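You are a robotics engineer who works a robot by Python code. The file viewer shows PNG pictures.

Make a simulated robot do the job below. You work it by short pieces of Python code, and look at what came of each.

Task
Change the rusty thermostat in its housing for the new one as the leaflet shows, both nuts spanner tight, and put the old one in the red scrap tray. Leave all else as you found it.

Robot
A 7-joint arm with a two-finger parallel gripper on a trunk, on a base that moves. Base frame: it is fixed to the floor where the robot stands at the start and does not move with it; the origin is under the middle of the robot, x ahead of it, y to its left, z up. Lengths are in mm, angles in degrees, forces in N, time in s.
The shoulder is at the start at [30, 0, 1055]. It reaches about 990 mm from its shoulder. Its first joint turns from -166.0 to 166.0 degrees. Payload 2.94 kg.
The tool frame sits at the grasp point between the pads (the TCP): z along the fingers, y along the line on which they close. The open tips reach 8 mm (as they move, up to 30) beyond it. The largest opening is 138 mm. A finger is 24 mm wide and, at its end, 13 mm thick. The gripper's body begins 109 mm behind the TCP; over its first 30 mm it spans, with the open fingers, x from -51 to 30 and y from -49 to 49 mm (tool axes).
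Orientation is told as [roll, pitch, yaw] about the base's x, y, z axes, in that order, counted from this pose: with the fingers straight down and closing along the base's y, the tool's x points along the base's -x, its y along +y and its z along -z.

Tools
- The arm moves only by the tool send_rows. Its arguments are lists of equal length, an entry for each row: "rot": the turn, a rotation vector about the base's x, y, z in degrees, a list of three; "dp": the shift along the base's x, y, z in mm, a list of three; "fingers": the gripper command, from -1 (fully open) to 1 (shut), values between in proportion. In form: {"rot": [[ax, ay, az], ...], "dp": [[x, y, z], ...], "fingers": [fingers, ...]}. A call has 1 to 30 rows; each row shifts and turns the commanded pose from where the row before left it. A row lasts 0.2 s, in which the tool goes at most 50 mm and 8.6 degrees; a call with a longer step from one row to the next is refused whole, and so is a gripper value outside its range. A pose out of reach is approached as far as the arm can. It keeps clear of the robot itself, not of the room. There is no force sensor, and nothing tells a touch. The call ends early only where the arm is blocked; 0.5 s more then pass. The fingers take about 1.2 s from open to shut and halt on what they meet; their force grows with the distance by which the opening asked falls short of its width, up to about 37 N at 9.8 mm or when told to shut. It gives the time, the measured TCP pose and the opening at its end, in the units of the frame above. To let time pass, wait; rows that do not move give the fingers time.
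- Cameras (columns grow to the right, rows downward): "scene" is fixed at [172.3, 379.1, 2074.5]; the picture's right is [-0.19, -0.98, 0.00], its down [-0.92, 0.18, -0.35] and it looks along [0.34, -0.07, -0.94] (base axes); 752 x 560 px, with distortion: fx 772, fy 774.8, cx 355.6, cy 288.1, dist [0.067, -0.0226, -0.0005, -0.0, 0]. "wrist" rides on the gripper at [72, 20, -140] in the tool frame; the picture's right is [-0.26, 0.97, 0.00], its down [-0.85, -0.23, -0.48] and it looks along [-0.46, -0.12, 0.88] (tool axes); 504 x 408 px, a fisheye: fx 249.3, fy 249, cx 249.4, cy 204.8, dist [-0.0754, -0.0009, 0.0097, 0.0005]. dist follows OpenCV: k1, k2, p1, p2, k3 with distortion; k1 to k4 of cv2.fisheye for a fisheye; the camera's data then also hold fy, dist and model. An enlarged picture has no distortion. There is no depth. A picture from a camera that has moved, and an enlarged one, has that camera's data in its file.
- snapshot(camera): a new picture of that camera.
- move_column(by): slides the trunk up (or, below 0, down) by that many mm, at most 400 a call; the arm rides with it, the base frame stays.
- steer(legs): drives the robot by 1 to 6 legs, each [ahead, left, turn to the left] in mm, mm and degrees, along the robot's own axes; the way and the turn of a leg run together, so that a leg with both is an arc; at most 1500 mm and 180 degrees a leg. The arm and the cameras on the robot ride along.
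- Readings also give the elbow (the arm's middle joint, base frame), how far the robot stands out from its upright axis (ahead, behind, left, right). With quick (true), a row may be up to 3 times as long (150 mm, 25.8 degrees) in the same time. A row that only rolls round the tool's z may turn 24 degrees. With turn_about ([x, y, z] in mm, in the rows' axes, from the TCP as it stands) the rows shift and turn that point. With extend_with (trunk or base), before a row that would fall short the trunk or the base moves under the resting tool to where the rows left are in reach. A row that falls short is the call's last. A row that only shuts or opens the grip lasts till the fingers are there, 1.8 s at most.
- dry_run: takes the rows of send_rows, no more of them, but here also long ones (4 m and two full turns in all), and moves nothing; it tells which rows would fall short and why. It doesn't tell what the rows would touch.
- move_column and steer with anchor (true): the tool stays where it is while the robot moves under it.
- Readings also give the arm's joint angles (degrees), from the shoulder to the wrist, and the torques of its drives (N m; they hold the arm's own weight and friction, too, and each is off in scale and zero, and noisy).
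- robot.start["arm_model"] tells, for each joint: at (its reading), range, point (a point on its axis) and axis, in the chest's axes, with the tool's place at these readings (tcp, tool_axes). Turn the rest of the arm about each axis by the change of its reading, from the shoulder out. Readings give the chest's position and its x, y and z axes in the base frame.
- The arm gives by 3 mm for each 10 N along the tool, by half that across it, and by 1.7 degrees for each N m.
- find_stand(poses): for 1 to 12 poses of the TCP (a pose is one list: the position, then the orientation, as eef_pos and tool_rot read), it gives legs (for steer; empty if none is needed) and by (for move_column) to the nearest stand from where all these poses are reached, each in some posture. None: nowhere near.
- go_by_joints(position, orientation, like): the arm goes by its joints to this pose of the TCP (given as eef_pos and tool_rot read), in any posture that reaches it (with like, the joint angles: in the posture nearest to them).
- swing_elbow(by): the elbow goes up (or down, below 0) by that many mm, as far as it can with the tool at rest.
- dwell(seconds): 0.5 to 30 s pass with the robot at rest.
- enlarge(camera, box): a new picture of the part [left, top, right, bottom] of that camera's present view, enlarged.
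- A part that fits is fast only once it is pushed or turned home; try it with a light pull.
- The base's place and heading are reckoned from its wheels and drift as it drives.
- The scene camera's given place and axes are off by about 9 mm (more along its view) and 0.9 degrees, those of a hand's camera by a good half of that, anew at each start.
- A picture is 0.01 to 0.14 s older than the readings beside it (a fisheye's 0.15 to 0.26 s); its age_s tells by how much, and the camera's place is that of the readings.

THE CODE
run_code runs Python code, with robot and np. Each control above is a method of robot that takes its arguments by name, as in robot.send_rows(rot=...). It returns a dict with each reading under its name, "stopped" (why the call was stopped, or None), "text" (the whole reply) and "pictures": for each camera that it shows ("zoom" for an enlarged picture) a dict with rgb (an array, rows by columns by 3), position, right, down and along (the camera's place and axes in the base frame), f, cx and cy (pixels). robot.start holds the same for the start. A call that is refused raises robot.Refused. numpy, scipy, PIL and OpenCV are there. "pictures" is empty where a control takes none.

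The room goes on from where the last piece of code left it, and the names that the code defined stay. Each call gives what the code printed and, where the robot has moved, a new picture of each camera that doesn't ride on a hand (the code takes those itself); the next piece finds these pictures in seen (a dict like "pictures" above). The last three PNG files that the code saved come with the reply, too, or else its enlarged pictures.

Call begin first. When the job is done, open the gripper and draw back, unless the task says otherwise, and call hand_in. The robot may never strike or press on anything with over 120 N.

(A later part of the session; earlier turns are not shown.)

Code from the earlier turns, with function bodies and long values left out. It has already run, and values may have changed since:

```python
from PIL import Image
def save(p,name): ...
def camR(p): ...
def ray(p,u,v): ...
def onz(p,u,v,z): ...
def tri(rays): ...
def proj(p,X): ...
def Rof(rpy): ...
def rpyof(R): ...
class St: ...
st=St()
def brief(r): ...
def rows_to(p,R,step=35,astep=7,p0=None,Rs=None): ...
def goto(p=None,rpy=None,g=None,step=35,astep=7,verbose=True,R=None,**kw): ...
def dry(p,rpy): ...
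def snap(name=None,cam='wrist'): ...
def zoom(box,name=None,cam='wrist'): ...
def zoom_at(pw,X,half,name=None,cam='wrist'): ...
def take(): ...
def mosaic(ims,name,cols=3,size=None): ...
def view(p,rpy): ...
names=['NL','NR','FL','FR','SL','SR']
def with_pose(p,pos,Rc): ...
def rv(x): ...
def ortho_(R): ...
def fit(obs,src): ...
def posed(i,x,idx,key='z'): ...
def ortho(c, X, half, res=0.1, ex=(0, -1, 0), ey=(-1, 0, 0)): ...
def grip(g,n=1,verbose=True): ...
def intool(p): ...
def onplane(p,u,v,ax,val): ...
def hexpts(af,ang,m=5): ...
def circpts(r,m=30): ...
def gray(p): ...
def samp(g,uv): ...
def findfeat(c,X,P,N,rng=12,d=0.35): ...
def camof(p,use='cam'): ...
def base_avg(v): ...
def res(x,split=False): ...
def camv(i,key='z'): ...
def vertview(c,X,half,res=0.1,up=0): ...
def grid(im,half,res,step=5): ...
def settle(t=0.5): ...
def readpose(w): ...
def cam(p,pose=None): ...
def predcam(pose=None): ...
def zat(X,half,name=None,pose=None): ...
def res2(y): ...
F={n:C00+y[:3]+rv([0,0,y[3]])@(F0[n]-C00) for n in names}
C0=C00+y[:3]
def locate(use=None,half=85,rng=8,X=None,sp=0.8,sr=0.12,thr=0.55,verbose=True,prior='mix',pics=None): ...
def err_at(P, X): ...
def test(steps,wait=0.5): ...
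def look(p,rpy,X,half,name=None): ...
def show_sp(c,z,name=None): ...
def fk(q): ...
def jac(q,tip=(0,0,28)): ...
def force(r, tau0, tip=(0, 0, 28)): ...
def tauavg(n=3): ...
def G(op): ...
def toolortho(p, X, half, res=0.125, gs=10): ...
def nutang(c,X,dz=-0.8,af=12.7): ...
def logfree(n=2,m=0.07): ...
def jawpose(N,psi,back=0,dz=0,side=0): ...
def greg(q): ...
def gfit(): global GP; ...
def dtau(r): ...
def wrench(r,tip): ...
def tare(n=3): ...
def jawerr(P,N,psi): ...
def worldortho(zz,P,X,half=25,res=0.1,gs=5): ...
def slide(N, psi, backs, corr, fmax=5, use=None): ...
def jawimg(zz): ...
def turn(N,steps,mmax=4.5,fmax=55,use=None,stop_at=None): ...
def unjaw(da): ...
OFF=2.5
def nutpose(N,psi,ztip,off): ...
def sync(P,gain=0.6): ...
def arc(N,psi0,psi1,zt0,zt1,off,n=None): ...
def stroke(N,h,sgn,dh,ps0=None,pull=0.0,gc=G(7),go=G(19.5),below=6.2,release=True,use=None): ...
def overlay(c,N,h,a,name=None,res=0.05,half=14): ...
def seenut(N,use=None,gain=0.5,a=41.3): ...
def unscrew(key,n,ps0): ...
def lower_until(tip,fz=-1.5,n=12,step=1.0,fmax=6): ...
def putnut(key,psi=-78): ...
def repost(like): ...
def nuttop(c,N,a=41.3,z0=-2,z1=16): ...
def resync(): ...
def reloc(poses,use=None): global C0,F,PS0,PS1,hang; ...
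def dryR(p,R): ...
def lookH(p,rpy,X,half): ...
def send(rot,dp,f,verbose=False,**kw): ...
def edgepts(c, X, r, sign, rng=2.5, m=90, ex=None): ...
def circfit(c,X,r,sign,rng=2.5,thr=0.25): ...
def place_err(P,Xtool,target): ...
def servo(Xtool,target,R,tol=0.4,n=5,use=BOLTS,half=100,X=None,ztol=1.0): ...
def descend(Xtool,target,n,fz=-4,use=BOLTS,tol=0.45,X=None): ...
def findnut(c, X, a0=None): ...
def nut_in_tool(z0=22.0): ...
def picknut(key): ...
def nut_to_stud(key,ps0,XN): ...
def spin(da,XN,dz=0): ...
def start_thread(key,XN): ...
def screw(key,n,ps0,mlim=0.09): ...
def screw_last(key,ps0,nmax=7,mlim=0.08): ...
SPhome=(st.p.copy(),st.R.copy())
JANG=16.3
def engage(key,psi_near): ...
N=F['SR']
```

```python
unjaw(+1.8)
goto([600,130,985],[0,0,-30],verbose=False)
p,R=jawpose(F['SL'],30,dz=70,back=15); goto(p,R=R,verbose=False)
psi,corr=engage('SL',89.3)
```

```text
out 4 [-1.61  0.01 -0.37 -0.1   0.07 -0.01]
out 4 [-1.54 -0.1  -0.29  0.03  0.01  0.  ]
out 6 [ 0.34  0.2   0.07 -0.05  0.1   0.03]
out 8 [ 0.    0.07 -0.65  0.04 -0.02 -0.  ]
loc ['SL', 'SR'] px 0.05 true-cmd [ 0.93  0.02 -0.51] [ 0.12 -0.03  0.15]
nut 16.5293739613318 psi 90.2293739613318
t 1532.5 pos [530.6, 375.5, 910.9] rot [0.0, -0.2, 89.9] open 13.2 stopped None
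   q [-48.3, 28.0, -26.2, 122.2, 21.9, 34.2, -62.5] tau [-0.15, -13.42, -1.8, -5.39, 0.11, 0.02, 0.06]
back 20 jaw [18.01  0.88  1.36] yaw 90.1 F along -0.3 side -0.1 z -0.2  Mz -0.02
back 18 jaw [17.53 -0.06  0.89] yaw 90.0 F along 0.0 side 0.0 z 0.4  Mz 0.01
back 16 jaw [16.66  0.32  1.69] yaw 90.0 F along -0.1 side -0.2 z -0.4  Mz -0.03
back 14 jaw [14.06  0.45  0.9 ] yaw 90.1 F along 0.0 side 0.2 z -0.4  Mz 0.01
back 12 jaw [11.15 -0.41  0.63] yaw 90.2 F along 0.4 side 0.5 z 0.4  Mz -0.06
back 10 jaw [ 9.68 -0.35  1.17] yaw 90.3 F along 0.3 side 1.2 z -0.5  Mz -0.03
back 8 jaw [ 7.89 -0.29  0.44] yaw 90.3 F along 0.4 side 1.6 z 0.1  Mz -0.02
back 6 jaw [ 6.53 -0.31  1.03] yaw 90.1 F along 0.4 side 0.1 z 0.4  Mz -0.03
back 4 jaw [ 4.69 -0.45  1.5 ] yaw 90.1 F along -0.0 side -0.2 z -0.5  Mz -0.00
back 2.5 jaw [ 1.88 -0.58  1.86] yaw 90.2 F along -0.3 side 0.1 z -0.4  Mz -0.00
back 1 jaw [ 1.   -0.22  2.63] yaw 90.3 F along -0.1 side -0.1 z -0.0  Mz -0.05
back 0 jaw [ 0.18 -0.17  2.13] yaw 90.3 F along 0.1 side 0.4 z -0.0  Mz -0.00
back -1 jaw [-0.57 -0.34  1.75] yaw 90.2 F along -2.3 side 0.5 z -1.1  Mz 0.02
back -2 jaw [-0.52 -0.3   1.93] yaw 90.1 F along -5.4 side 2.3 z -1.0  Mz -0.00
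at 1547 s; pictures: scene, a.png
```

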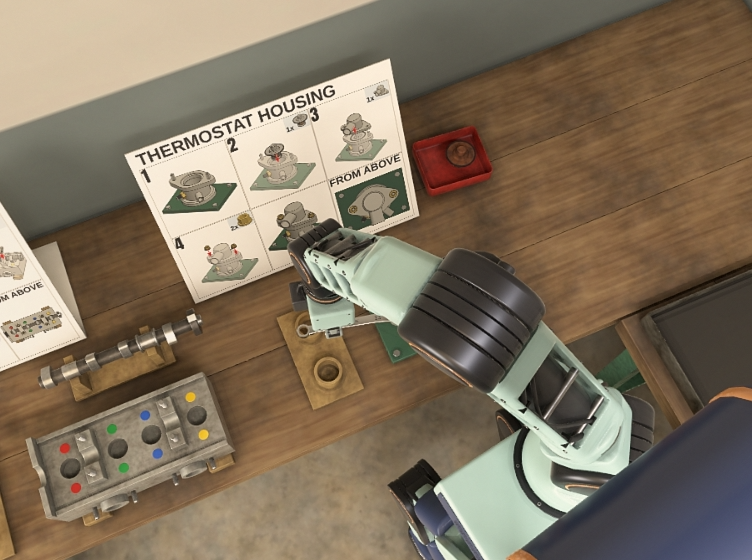

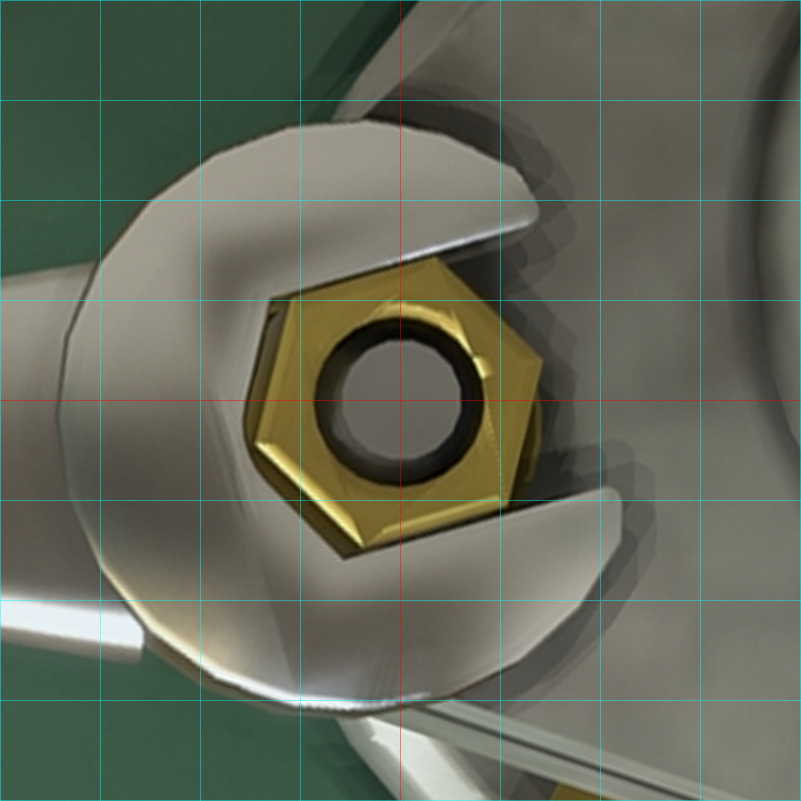

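```python
N=F['SL']; a_=np.radians(psi+JANG)
goto(st.p+0.7*np.array([np.cos(a_),np.sin(a_),0])-[0,0,0.6],verbose=False)
turn(N,[-4]*8+[-3]*5+[-2.4]*5,mmax=0.75)
```

```text
cmd 86.2 tool 86.1 nut 13.1 jaw [-0.5 -0.4  1.9] F along -3.1 side 1.6 z -0.7  Mz 0.02 (first -0.04) open 13.2
cmd 82.2 tool 82.3 nut 9.5 jaw [-0.45 -0.37  1.89] F along -4.6 side 3.0 z -0.9  Mz -0.02 (first -0.10) open 13.2
cmd 78.2 tool 78.3 nut 5.4 jaw [-0.46 -0.37  1.64] F along -3.1 side 1.1 z -0.3  Mz -0.02 (first -0.03) open 13.2
cmd 74.2 tool 74.5 nut 1.8 jaw [-0.46 -0.33  1.62] F along -3.6 side 3.2 z 0.4  Mz -0.09 (first -0.16) open 13.2
cmd 70.2 tool 70.4 nut 58.2 jaw [-0.43 -0.26  1.46] F along -4.0 side 1.2 z 0.3  Mz -0.09 (first -0.12) open 13.2
cmd 66.2 tool 66.4 nut 54.1 jaw [-0.37 -0.23  1.79] F along -2.6 side 1.2 z -1.1  Mz -0.10 (first -0.13) open 13.2
cmd 62.2 tool 62.6 nut 50.3 jaw [-0.5  -0.19  1.1 ] F along -3.7 side 1.7 z -1.2  Mz -0.15 (first -0.26) open 13.2
cmd 58.2 tool 58.6 nut 46.3 jaw [-0.52 -0.17  1.  ] F along -4.2 side 1.4 z -1.1  Mz -0.13 (first -0.17) open 13.2
cmd 55.2 tool 55.6 nut 43.3 jaw [-0.48 -0.12  1.03] F along -3.3 side 1.6 z -1.4  Mz -0.21 (first -0.28) open 13.2
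cmd 52.2 tool 52.6 nut 40.4 jaw [-0.49 -0.05  0.92] F along -2.5 side 0.6 z -1.8  Mz -0.17 (first -0.17) open 13.2
cmd 49.2 tool 49.3 nut 37.1 jaw [-0.5  -0.06  0.75] F along -5.4 side -0.4 z -1.3  Mz -0.26 (first -0.35) open 13.2
cmd 46.2 tool 46.2 nut 33.8 jaw [-0.55 -0.22  0.87] F along -4.8 side -1.2 z -0.6  Mz -0.31 (first -0.38) open 13.2
cmd 43.2 tool 43.4 nut 31.2 jaw [-0.55 -0.28  0.82] F along -3.1 side -1.0 z -0.9  Mz -0.31 (first -0.38) open 13.2
cmd 40.8 tool 41.1 nut 29.0 jaw [-0.53 -0.23  0.68] F along -1.7 side -0.9 z -0.2  Mz -0.29 (first -0.36) open 13.2
cmd 38.4 tool 38.6 nut 26.3 jaw [-0.58 -0.28  0.88] F along -1.4 side -2.2 z 0.0  Mz -0.18 (first -0.32) open 13.2
cmd 36.0 tool 36.1 nut 23.9 jaw [-0.57 -0.28  0.88] F along -2.6 side 0.1 z -1.1  Mz -0.21 (first -0.25) open 13.2
cmd 33.6 tool 33.6 nut 21.5 jaw [-0.58 -0.19  0.84] F along -1.9 side -1.3 z -0.4  Mz -0.25 (first -0.34) open 13.2
cmd 31.2 tool 31.4 nut 19.4 jaw [-0.56 -0.19  0.85] F along -2.7 side -2.9 z -1.4  Mz -0.38 (first -0.47) open 13.2
at 1569 s; pictures: scene, a.png
```

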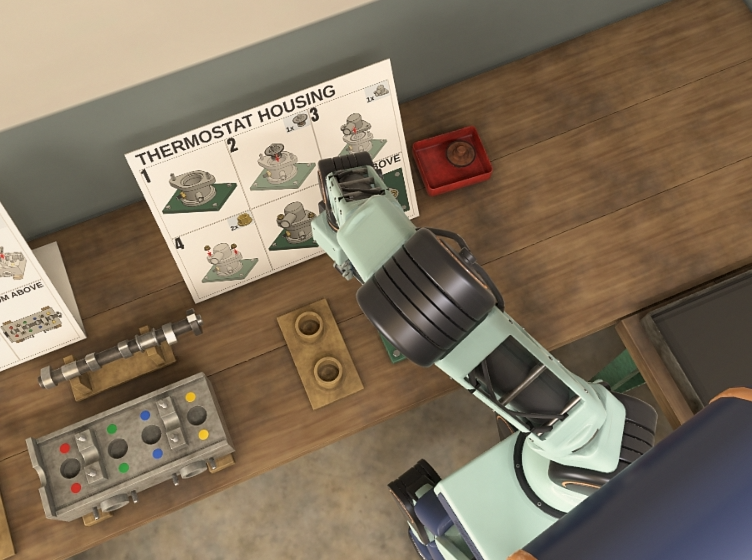

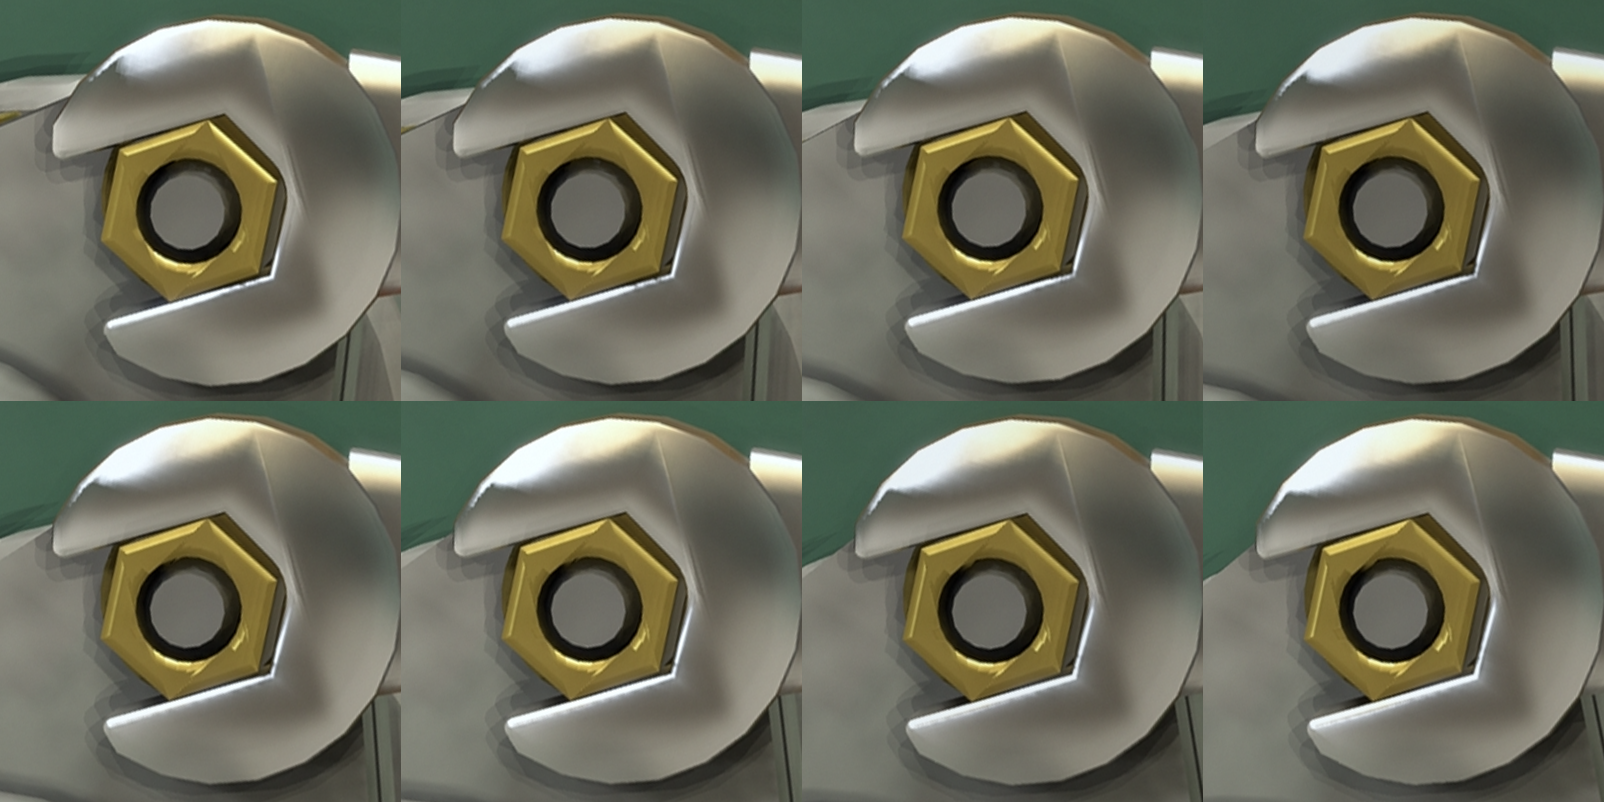

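```python
unjaw(+1.8)
goto([630,270,1000],[0,0,25],verbose=False)
goto([680,70,1000],[0,0,15],verbose=False)
def spanner_home():
    goto(SPhome[0]+[-40,0,130],R=SPhome[1],verbose=False)
    goto(SPhome[0]+[0,0,20],R=SPhome[1],step=20,verbose=False); settle(); sync(readpose(zat(st.p+st.R@[50,0,25],60)),0.7)
    goto(SPhome[0]+[0,0,5],R=SPhome[1],step=6,verbose=False); tare(2)
    ok=lower_until([30,0,25],fz=-0.6,n=9)
    if not ok: raise Exception('no touch')
    grip(G(28),2); st.m=0
    goto(st.p+[0,0,30],step=10,verbose=False); settle()
    return zat(st.p+st.R@[45,0,50],110,'a.png')
zs_=spanner_home()
goto([840,-30,990],verbose=False)
```

```text
out 4 [ 0.53 -1.56 -0.19  0.08 -0.16 -0.01]
out 4 [ 0.5  -1.63 -0.53  0.08  0.09 -0.02]
out 6 [ 0.2  -0.68 -0.37  0.09 -0.02  0.01]
out 8 [-0.02 -0.07 -0.39 -0.02  0.03 -0.02]
  z cmd 833.7 read 834.7 [ 0.36 -0.22 -0.52]
  z cmd 832.7 read 833.4 [-0.17  0.01  0.05]
  z cmd 831.7 read 832.1 [ 0.06 -0.11  0.57]
  z cmd 830.7 read 831.7 [ 0.58 -0.35 -0.49]
  z cmd 829.7 read 829.1 [-0.14 -0.21  0.28]
  z cmd 828.7 read 829.7 [-0.14  0.06  0.15]
  z cmd 827.7 read 828.9 [-0.17  0.06  0.28]
  z cmd 826.7 read 828.6 [ 0.24 -0.23 -0.65]
g 0.5942028985507246 open 27.8 t 1592.7
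at 1596 s; pictures: scene, a.png
```

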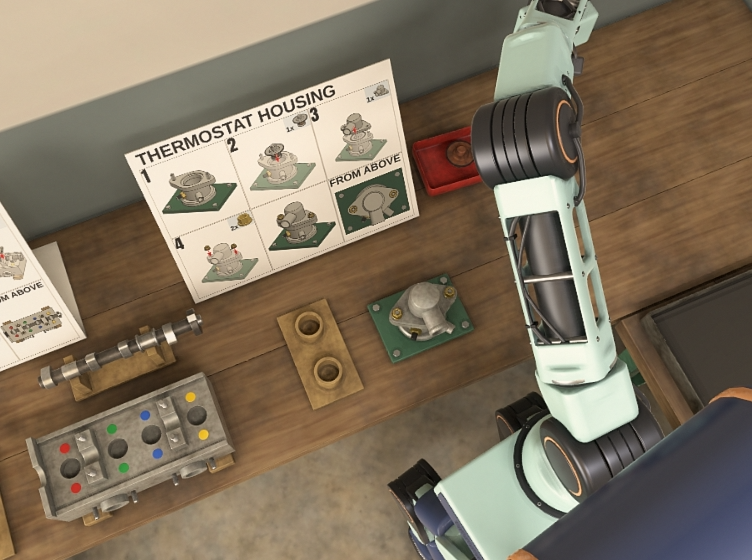

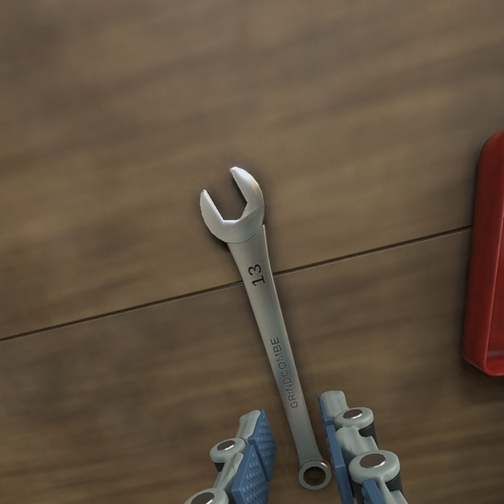

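```python
grip(G(19.5),2)
N=F['SR']; ps=-70.6
goto([650,100,990],[0,0,-50],verbose=False)
p,R=nutpose(N,ps,N[2]+45,OFF); goto(p,R=R,verbose=False); settle(); P,zz=locate(X=C0-[0,0,30],half=110); sync(P,0.7)
p,R=nutpose(N,ps,N[2]+5,OFF); goto(p,R=R,step=10,verbose=False); settle()
h,sc,a,e,z1=seenut(N,use=names,gain=0.6,a=19.4); print(h,sc,a,e)
for zt in (0,-3,-6.3):
    p,R=nutpose(N,ps,N[2]+zt,OFF); goto(p,R=R,step=3,verbose=False)
tare(4); h,sc,a,e,z1=seenut(N,use=names,gain=0.5,a=19.4); print(h,sc,a,e)
grip(1,2)
for k in range(6):
    r0=spin(-2.5,np.array([OFF,0,25])); r=settle(); h,sc,a,e,z2=seenut(N,use=names,gain=0,a=19.4)
    print('twist',-2.5*(k+1),'tool %.1f nut %.1f'%(rpyof(st.P[1])[2],a),'open',r['opening'],'Mz %.2f (first %.2f)'%(wrench(r,[OFF,0,25])[5],wrench(r0,[OFF,0,25])[5]))
grip(G(19.5),2); settle(); h,sc,a,e,z3=seenut(N,use=names,gain=0.4,a=19.4); print(h,sc,a,e)
goto(st.p+[0,0,15],step=5,verbose=False); goto(st.p+[0,0,60],step=20,verbose=False)
mosaic([z1['rgb'],z2['rgb'],z3['rgb']],'a.png',3)
```

```text
g 0.7173913043478262 open 19.5 t 1596.6
loc ['NL', 'FL', 'SL', 'SR'] px 0.21 true-cmd [ 0.31 -2.38  1.52] [ 0.1  -0.06  0.02]
-0.16199484053015362 0.7560889850390382 19.009036388077828 [ 0.85  0.37 33.45]
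-0.15354331398858492 0.735464377011751 18.650770387327793 [ 2.22 -0.32 22.74]
g 1 open 13.1 t 1607.8
twist -2.5 tool -72.6 nut 17.9 open 13.1 Mz -0.27 (first -0.38)
twist -5.0 tool -75.2 nut 18.6 open 13.6 Mz -0.24 (first -0.45)
twist -7.5 tool -77.8 nut 19.3 open 13.6 Mz -0.30 (first -0.37)
twist -10.0 tool -80.1 nut 18.3 open 14.1 Mz -0.30 (first -0.36)
twist -12.5 tool -82.6 nut 17.1 open 14.1 Mz -0.28 (first -0.34)
twist -15.0 tool -85.4 nut 16.5 open 14.4 Mz -0.22 (first -0.27)
g 0.7173913043478262 open 19.2 t 1614.3
-0.19206393935756644 0.8346401019875973 16.20965642162688 [ 0.93  1.01 22.76]
at 1617 s; pictures: scene, a.png
```

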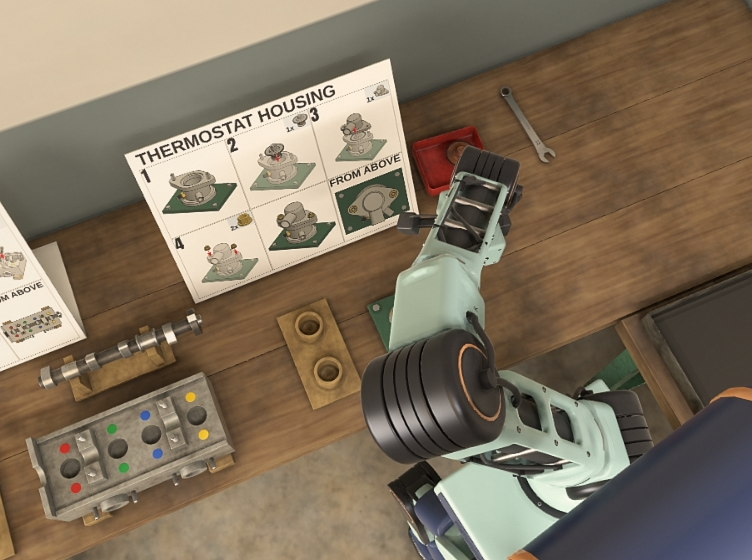

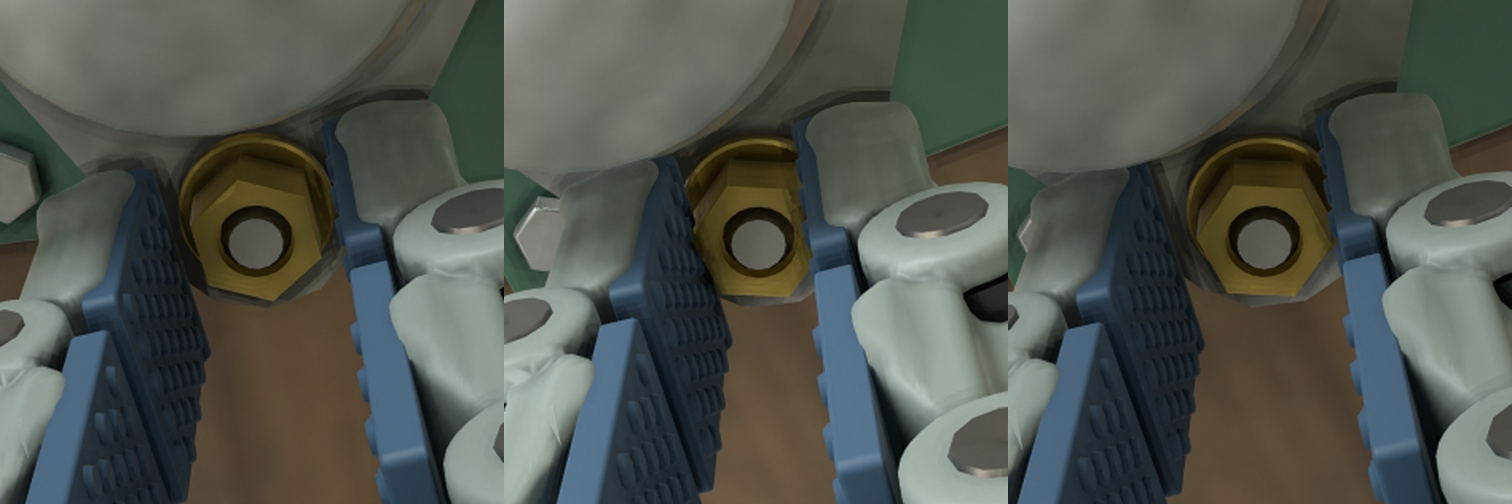

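```python
r=robot.swing_elbow(by=100); st.last=r; brief(r)
grip(G(28),2)
goto([660,80,1000],[0,0,0],verbose=False)
goto(SPhome[0]+[-40,0,130],R=SPhome[1],verbose=False)
goto(SPhome[0]+[0,0,20],R=SPhome[1],step=20); tare()
z1=zat(st.p+st.R@[45,0,45],110); rp=readpose(z1); print(rp[0]-st.p,SPhome[0]); sync(rp,0.7)
Image.fromarray(toolortho(z1,[30,0,rp[0][2]-807],92)[500:970]).save('a.png')
```

```text
t 1618.5 pos [558.8, 159.0, 986.9] rot [-0.1, 0.1, -85.5] open 19.2 stopped None
   q [-50.6, 9.6, -60.2, 135.5, 12.9, 40.5, 87.4] tau [-0.47, -5.2, -0.96, -6.35, 0.17, 0.02, -0.05]
g 0.5942028985507246 open 28.0 t 1619.3
t 1626.0 pos [904.7, -56.9, 847.9] rot [-0.1, 0.3, 14.8] open 28.0 stopped None
   q [22.4, 69.3, -24.8, 52.0, 26.0, 63.3, -38.2] tau [0.22, -23.44, -2.44, -6.86, 0.14, -0.07, 0.04]
[-0.93 -1.15 -1.61] [906.62 -56.82 829.7 ]
at 1627 s; pictures: scene, a.png
```

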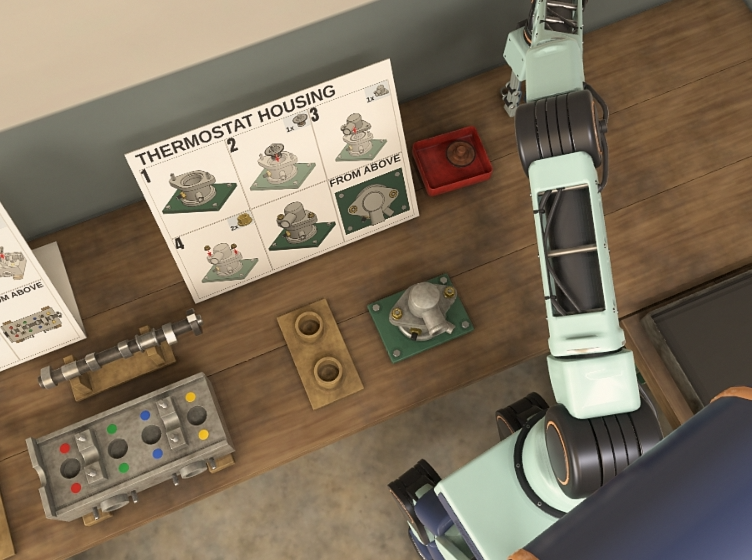

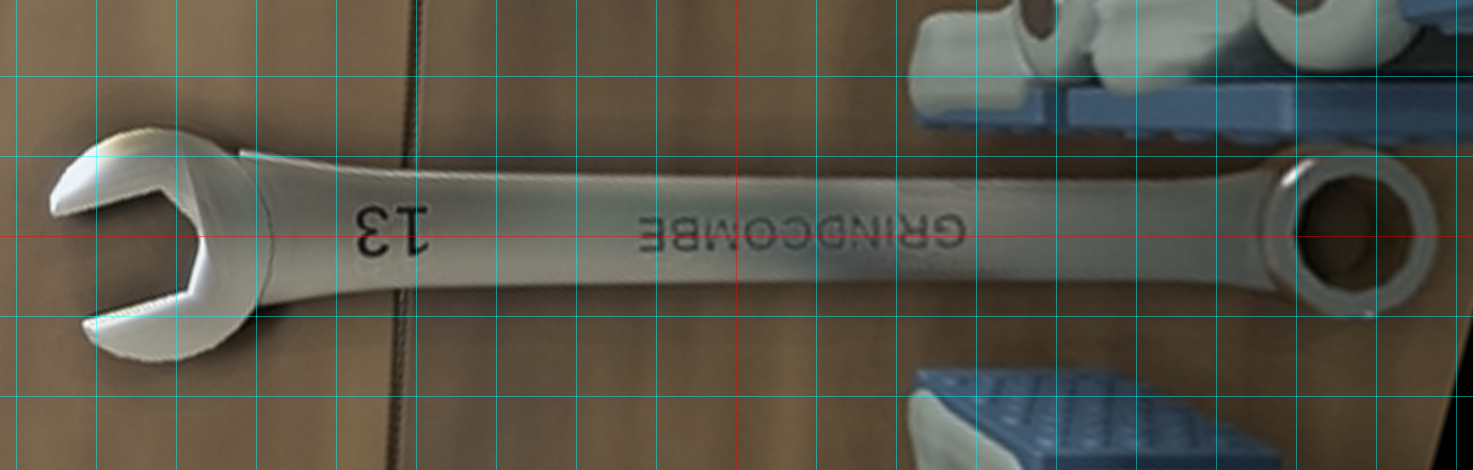

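```python
goto(st.p+st.R@[0,0.7,0],verbose=False)
goto([st.p[0],st.p[1],834],step=5,verbose=False); tare()
ok=lower_until([0,0,28],fz=-1.0,n=8); print(ok)
goto(st.p+[0,0,0.9],verbose=False); print(wrench(settle(),[0,0,28]))
grip(G(15),2); grip(1,2); r=settle(); print(wrench(r,[0,0,28]),r['opening'],r['eef_pos'])
zj0=zat(st.p+st.R@[103,-1,23],35); SPhome=readpose(zj0); print(SPhome[0])
goto(st.p+[0,0,8],step=4,verbose=False); goto(st.p+[0,0,30],step=12,verbose=False); st.m=0.07; r=settle(); brief(r)
zj=zat(st.p+st.R@[103,-1,23],35)
Image.fromarray(toolortho(zj,[103,0,23],20,0.05,5)).save('a.png')
```

```text
z cmd 833.0 read 833.6 [0.11 0.05 0.16]
  z cmd 832.0 read 832.0 [-0.15 -0.14  0.15]
  z cmd 831.0 read 831.0 [0.11 0.22 0.15]
  z cmd 830.0 read 830.0 [-0.1   0.21  0.27]
  z cmd 829.0 read 830.4 [-0.06 -0.07 -1.17]
True
[ 0.31  0.01  0.03  0.01  0.08 -0.  ]
g 0.782608695652174 open 14.8 t 1637.2
g 1 open 13.2 t 1638.2
[ 0.05  0.09  0.18 -0.    0.05 -0.03] 13.2 [907.4, -55.8, 830.5]
[907.01 -56.16 830.62]
t 1641.1 pos [907.9, -56.5, 867.7] rot [-0.1, 0.2, 14.8] open 13.2 stopped None
   q [21.5, 67.8, -26.7, 52.2, 27.3, 65.1, -38.6] tau [-0.09, -23.68, -2.89, -7.22, 0.07, 0.01, 0.04]
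at 1641 s; pictures: scene, a.png
```

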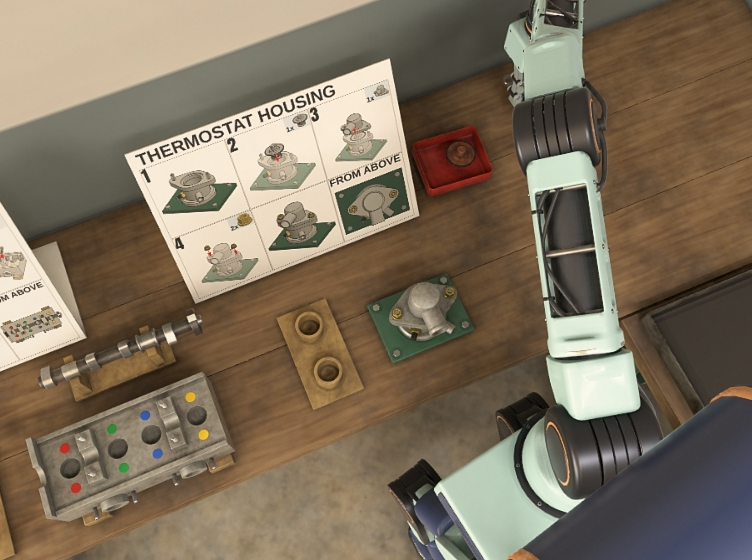

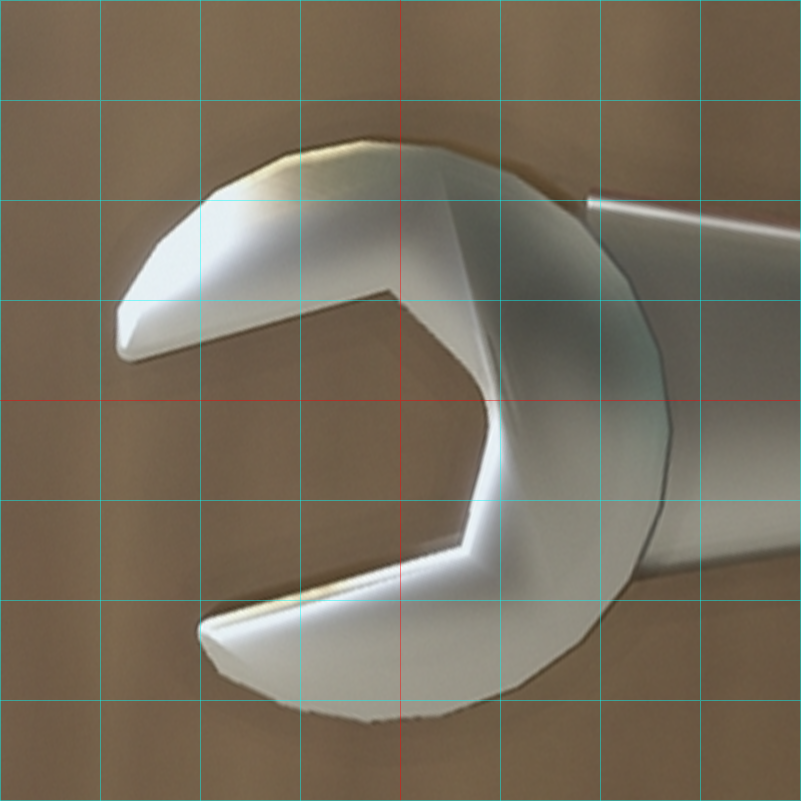

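```python
JAW=np.array([106.75,-2.15,26.3]); JANG=16.1; JOFF=np.zeros(3)
goto([860,-50,990],[0,0,0],verbose=False); goto([720,50,1000],[0,0,-25],verbose=False)
psi,corr=engage('SR',-30)
```

```text
loc ['NR', 'FL', 'FR', 'SL', 'SR'] px 0.16 true-cmd [-1.34  1.55  2.01] [-0.01  0.07  0.03]
nut 15.90318191759437 psi -30.196818082405628
t 1648.8 pos [671.8, 104.0, 912.3] rot [0.0, -0.1, -30.0] open 13.2 stopped None
   q [-13.3, 32.8, -37.2, 118.8, 31.5, 38.5, 6.0] tau [0.12, -13.69, -2.79, -5.43, 0.09, 0.05, 0.04]
back 20 jaw [20.8  -0.81  0.88] yaw -30.1 F along 0.0 side -0.2 z -0.1  Mz -0.03
back 18 jaw [18.88 -0.87  0.75] yaw -30.0 F along 0.1 side 0.0 z -0.4  Mz 0.03
back 16 jaw [15.86 -0.11  1.6 ] yaw -30.0 F along 0.0 side 0.0 z -0.1  Mz -0.00
back 14 jaw [13.94 -0.22  1.14] yaw -30.0 F along 0.5 side 0.1 z -0.2  Mz 0.04
back 12 jaw [11.84 -0.02  1.02] yaw -30.1 F along -0.0 side -0.2 z -0.2  Mz 0.01
back 10 jaw [ 9.76 -0.03  0.73] yaw -30.1 F along 0.2 side -0.8 z 0.2  Mz -0.01
back 8 jaw [7.59 0.32 0.63] yaw -30.0 F along 0.7 side 0.4 z -0.3  Mz 0.02
back 6 jaw [5.42 0.32 1.06] yaw -30.0 F along -0.1 side 0.5 z -0.3  Mz 0.01
back 4 jaw [3.89 0.21 0.7 ] yaw -30.0 F along 0.1 side 0.0 z 0.0  Mz 0.00
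back 2.5 jaw [2.92 0.16 1.31] yaw -30.1 F along 0.2 side -0.2 z -0.3  Mz -0.00
back 1 jaw [0.93 0.07 1.08] yaw -30.0 F along -0.0 side -0.0 z -0.3  Mz -0.01
back 0 jaw [0.36 0.05 0.74] yaw -30.0 F along -0.8 side 0.2 z -0.2  Mz -0.03
back -1 jaw [0.33 0.04 0.67] yaw -30.1 F along -2.5 side 1.2 z -0.7  Mz -0.01
at 1662 s; pictures: scene, a.png
```

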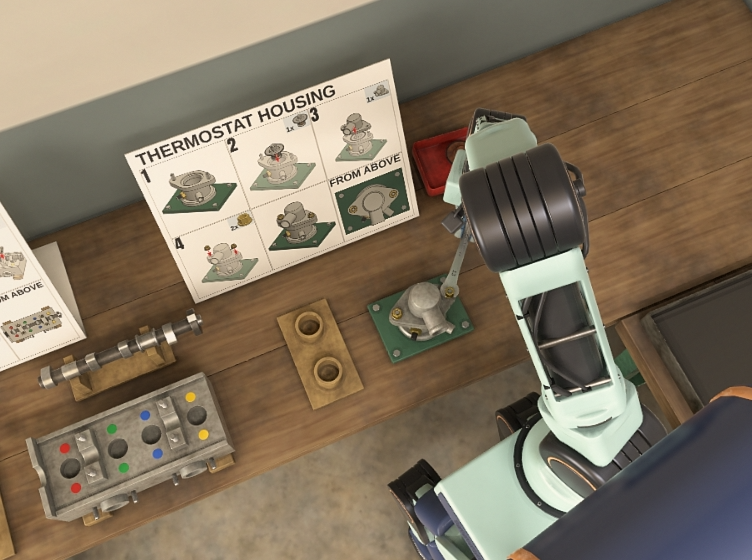

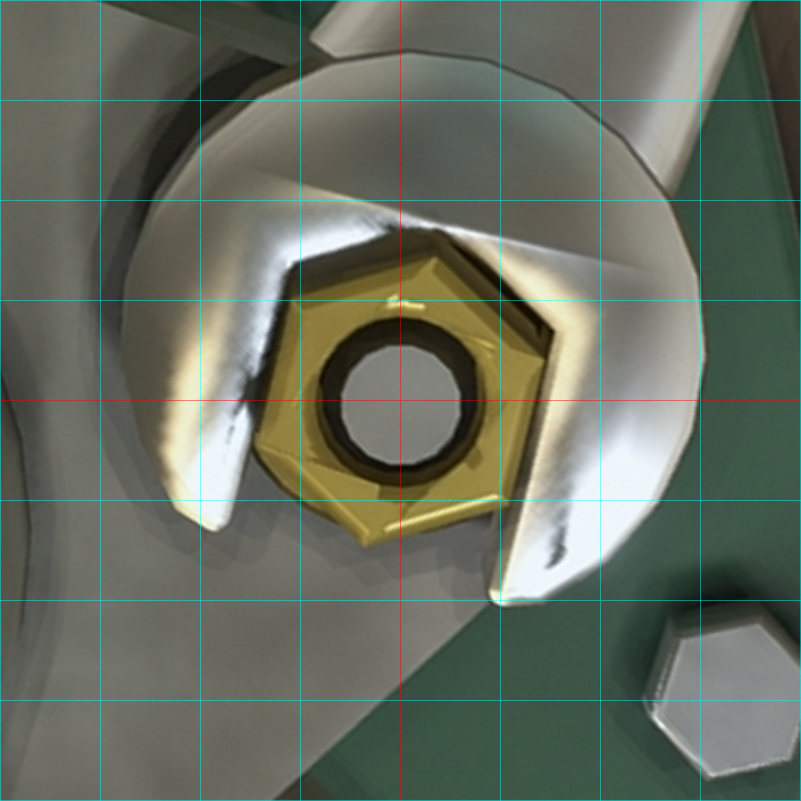

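```python
N=F['SR']; JOFF=np.array([0.3,0,0])
turn(N,[-3]*10,mmax=0.9)
```

```text
cmd -33.2 tool -32.6 nut 16.3 jaw [0.34 0.36 0.19] F along -4.9 side 0.4 z -1.7  Mz -0.38 (first -0.42) open 13.2
cmd -36.2 tool -35.7 nut 13.2 jaw [0.34 0.38 0.2 ] F along -4.4 side -0.0 z -0.7  Mz -0.38 (first -0.48) open 13.2
cmd -39.2 tool -38.9 nut 9.8 jaw [0.36 0.41 0.25] F along -4.0 side -1.2 z 1.5  Mz -0.36 (first -0.48) open 13.2
cmd -42.2 tool -41.7 nut 7.1 jaw [0.37 0.41 0.41] F along -3.7 side -1.2 z -0.7  Mz -0.42 (first -0.48) open 13.2
cmd -45.2 tool -44.8 nut 3.9 jaw [0.4  0.47 0.43] F along -3.7 side 0.0 z 0.3  Mz -0.36 (first -0.42) open 13.2
cmd -48.2 tool -47.9 nut 0.6 jaw [0.34 0.45 0.17] F along -4.8 side 0.1 z -0.1  Mz -0.37 (first -0.45) open 13.2
cmd -51.2 tool -51.0 nut 57.4 jaw [0.35 0.43 0.19] F along -3.5 side -1.7 z 0.1  Mz -0.43 (first -0.58) open 13.2
cmd -54.2 tool -54.1 nut 54.4 jaw [0.36 0.38 0.15] F along -4.2 side -1.3 z -0.3  Mz -0.38 (first -0.49) open 13.2
cmd -57.2 tool -56.8 nut 51.6 jaw [0.37 0.45 0.24] F along -4.3 side -0.5 z -0.4  Mz -0.52 (first -0.51) open 13.2
cmd -60.2 tool -59.8 nut 48.5 jaw [0.39 0.44 0.31] F along -4.4 side -2.5 z 0.3  Mz -0.54 (first -0.56) open 13.2
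at 1674 s; pictures: scene, a.png
```

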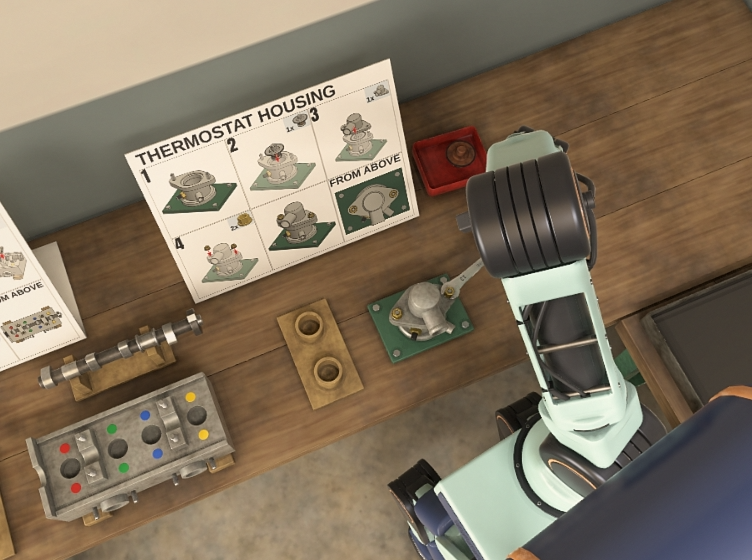

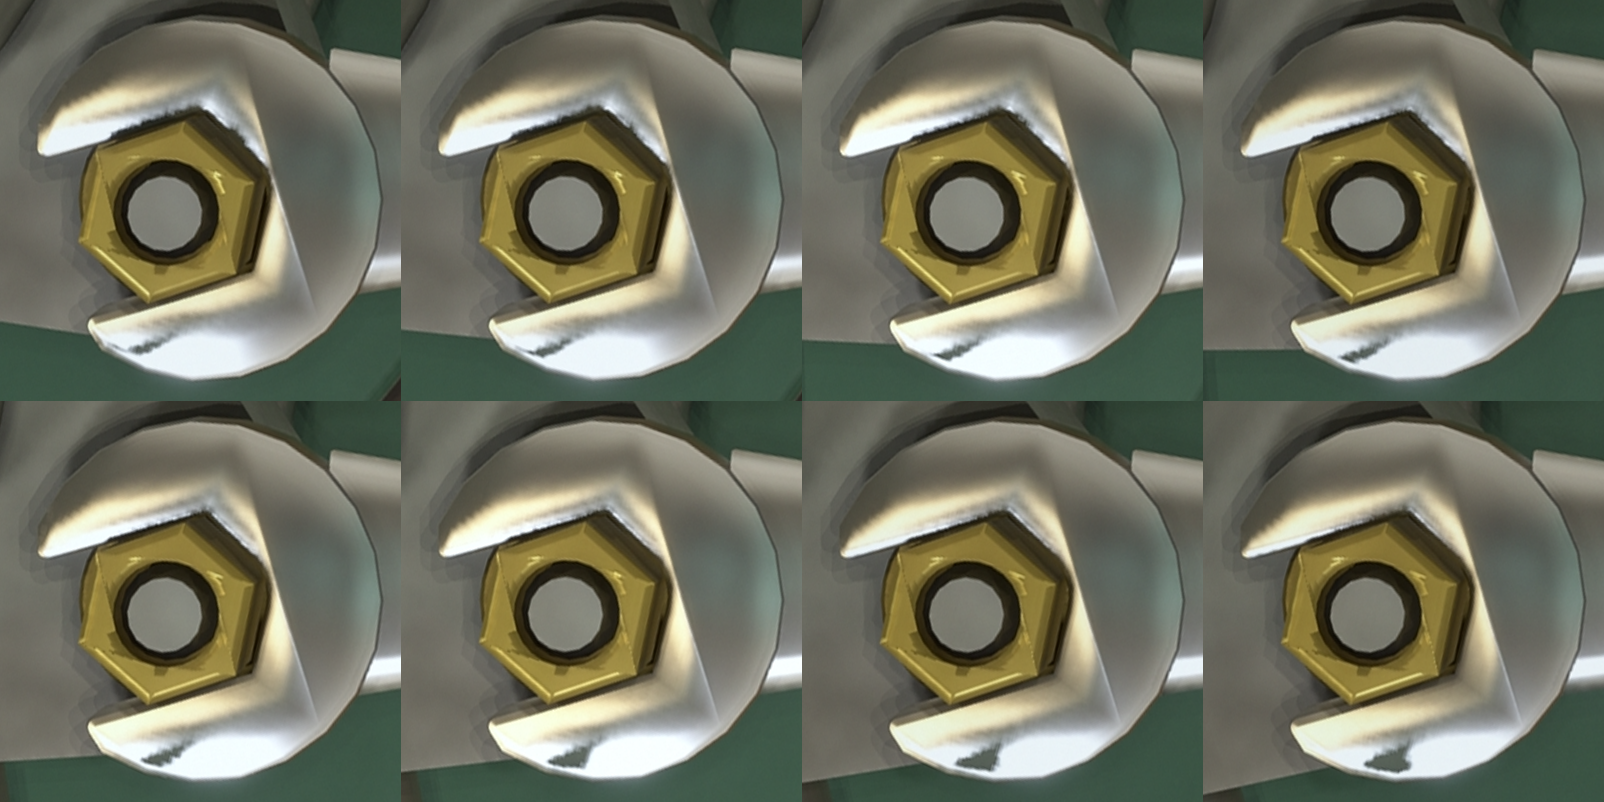

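```python
goto(st.p+[0,0,0.5],verbose=False)
turn(N,[-3]*10,mmax=0.95)
```

```text
cmd -63.2 tool -63.0 nut 45.3 jaw [0.34 0.4  0.06] F along -3.2 side -2.0 z 0.1  Mz -0.33 (first -0.40) open 13.2
cmd -66.2 tool -65.9 nut 42.5 jaw [0.33 0.38 0.08] F along -4.8 side -1.5 z 1.4  Mz -0.53 (first -0.61) open 13.2
cmd -69.2 tool -69.0 nut 39.5 jaw [0.35 0.37 0.47] F along -4.0 side -3.5 z 2.3  Mz -0.61 (first -0.78) open 13.2
cmd -72.2 tool -71.9 nut 36.8 jaw [0.4  0.54 1.13] F along -5.1 side -3.9 z 1.8  Mz -0.75 (first -0.65) open 13.2
cmd -75.2 tool -74.6 nut 33.9 jaw [0.38 0.52 0.89] F along -3.3 side -2.5 z 0.0  Mz -0.55 (first -0.70) open 13.2
cmd -78.2 tool -77.6 nut 30.7 jaw [0.44 0.61 1.34] F along -4.4 side -2.1 z 1.3  Mz -0.62 (first -0.72) open 13.2
cmd -81.2 tool -80.4 nut 27.9 jaw [0.38 0.64 0.95] F along -4.5 side -2.4 z 0.6  Mz -0.70 (first -0.80) open 13.2
cmd -84.2 tool -83.8 nut 24.5 jaw [0.4  0.63 1.31] F along -5.5 side -3.9 z 0.5  Mz -0.65 (first -0.81) open 13.2
cmd -87.2 tool -86.8 nut 21.6 jaw [0.39 0.62 1.39] F along -7.2 side -1.6 z -0.0  Mz -0.79 (first -0.89) open 13.2
cmd -90.2 tool -89.9 nut 18.5 jaw [0.33 0.62 1.06] F along -5.4 side -1.1 z -1.1  Mz -0.62 (first -0.76) open 13.2
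at 1687 s; pictures: scene, a.png
```

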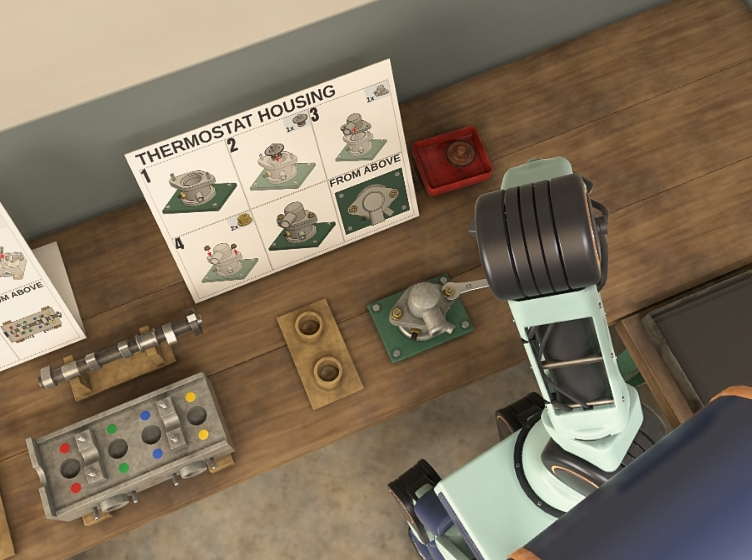

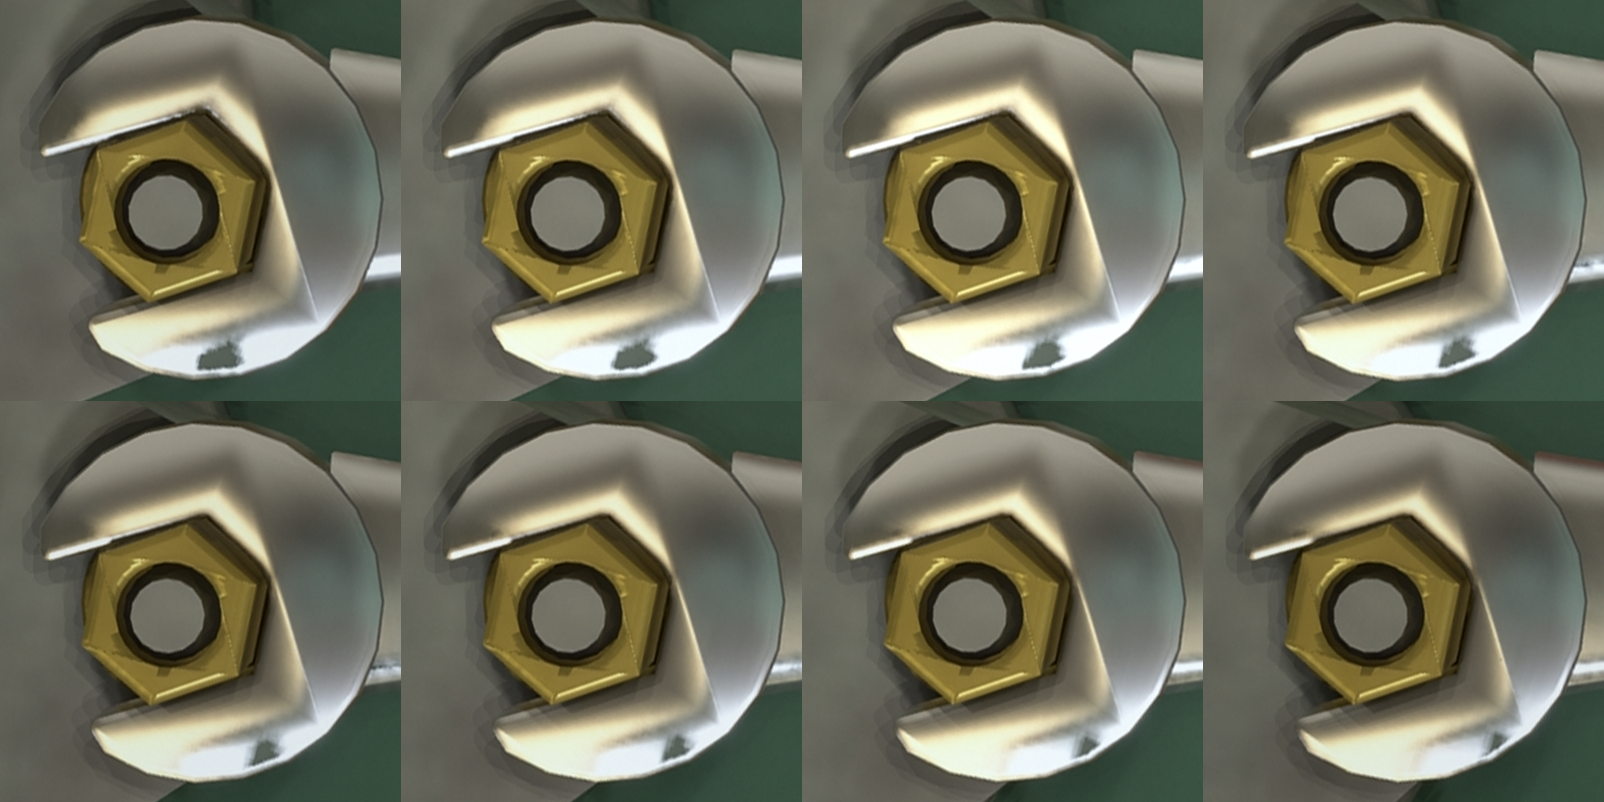

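```python
unjaw(+2.6)
goto([600,130,985],[0,0,-30],verbose=False)
p,R=jawpose(F['SL'],30,dz=70,back=15); goto(p,R=R,verbose=False); settle()
zj=zat(st.p+st.R@[103,-1,23],35); Image.fromarray(toolortho(zj,[103,0,23],20,0.05,5)).save('b.png')
psi,corr=engage('SL',93)
```

```text
out 4 [-0.47 -0.06 -0.31 -0.01  0.04 -0.01]
out 4 [-1.36 -0.14 -0.19  0.03  0.01  0.02]
out 6 [-1.13  0.55 -0.17 -0.12  0.03  0.02]
out 8 [-0.04  0.28 -0.19 -0.04 -0.08  0.  ]
loc ['SL', 'SR'] px 0.18 true-cmd [ 0.07 -2.16 -1.38] [ 0.16  0.14 -0.05]
nut 19.734816149340578 psi 93.63481614934057
t 1705.3 pos [521.2, 377.7, 913.8] rot [-0.2, -0.2, 93.9] open 13.2 stopped None
   q [-39.4, 25.5, -14.3, 123.0, 11.4, 32.4, -56.2] tau [0.02, -13.6, -0.92, -5.45, 0.09, 0.02, 0.04]
back 20 jaw [19.07 -0.49  2.89] yaw 93.9 F along -0.1 side -0.1 z -0.3  Mz -0.00
back 18 jaw [18.3  -0.05  1.61] yaw 93.9 F along 0.1 side -0.3 z 0.1  Mz -0.01
back 16 jaw [16.09  0.15  0.47] yaw 93.9 F along -0.1 side -0.3 z 0.1  Mz -0.02
back 14 jaw [15.28 -0.1   0.54] yaw 93.9 F along -2.3 side 1.6 z 0.0  Mz -0.00
back 12 jaw [15.17 -0.22  0.37] yaw 93.7 F along -7.3 side 2.8 z -0.7  Mz -0.03
caught
at 1711 s; pictures: scene, b.png, a.png
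```

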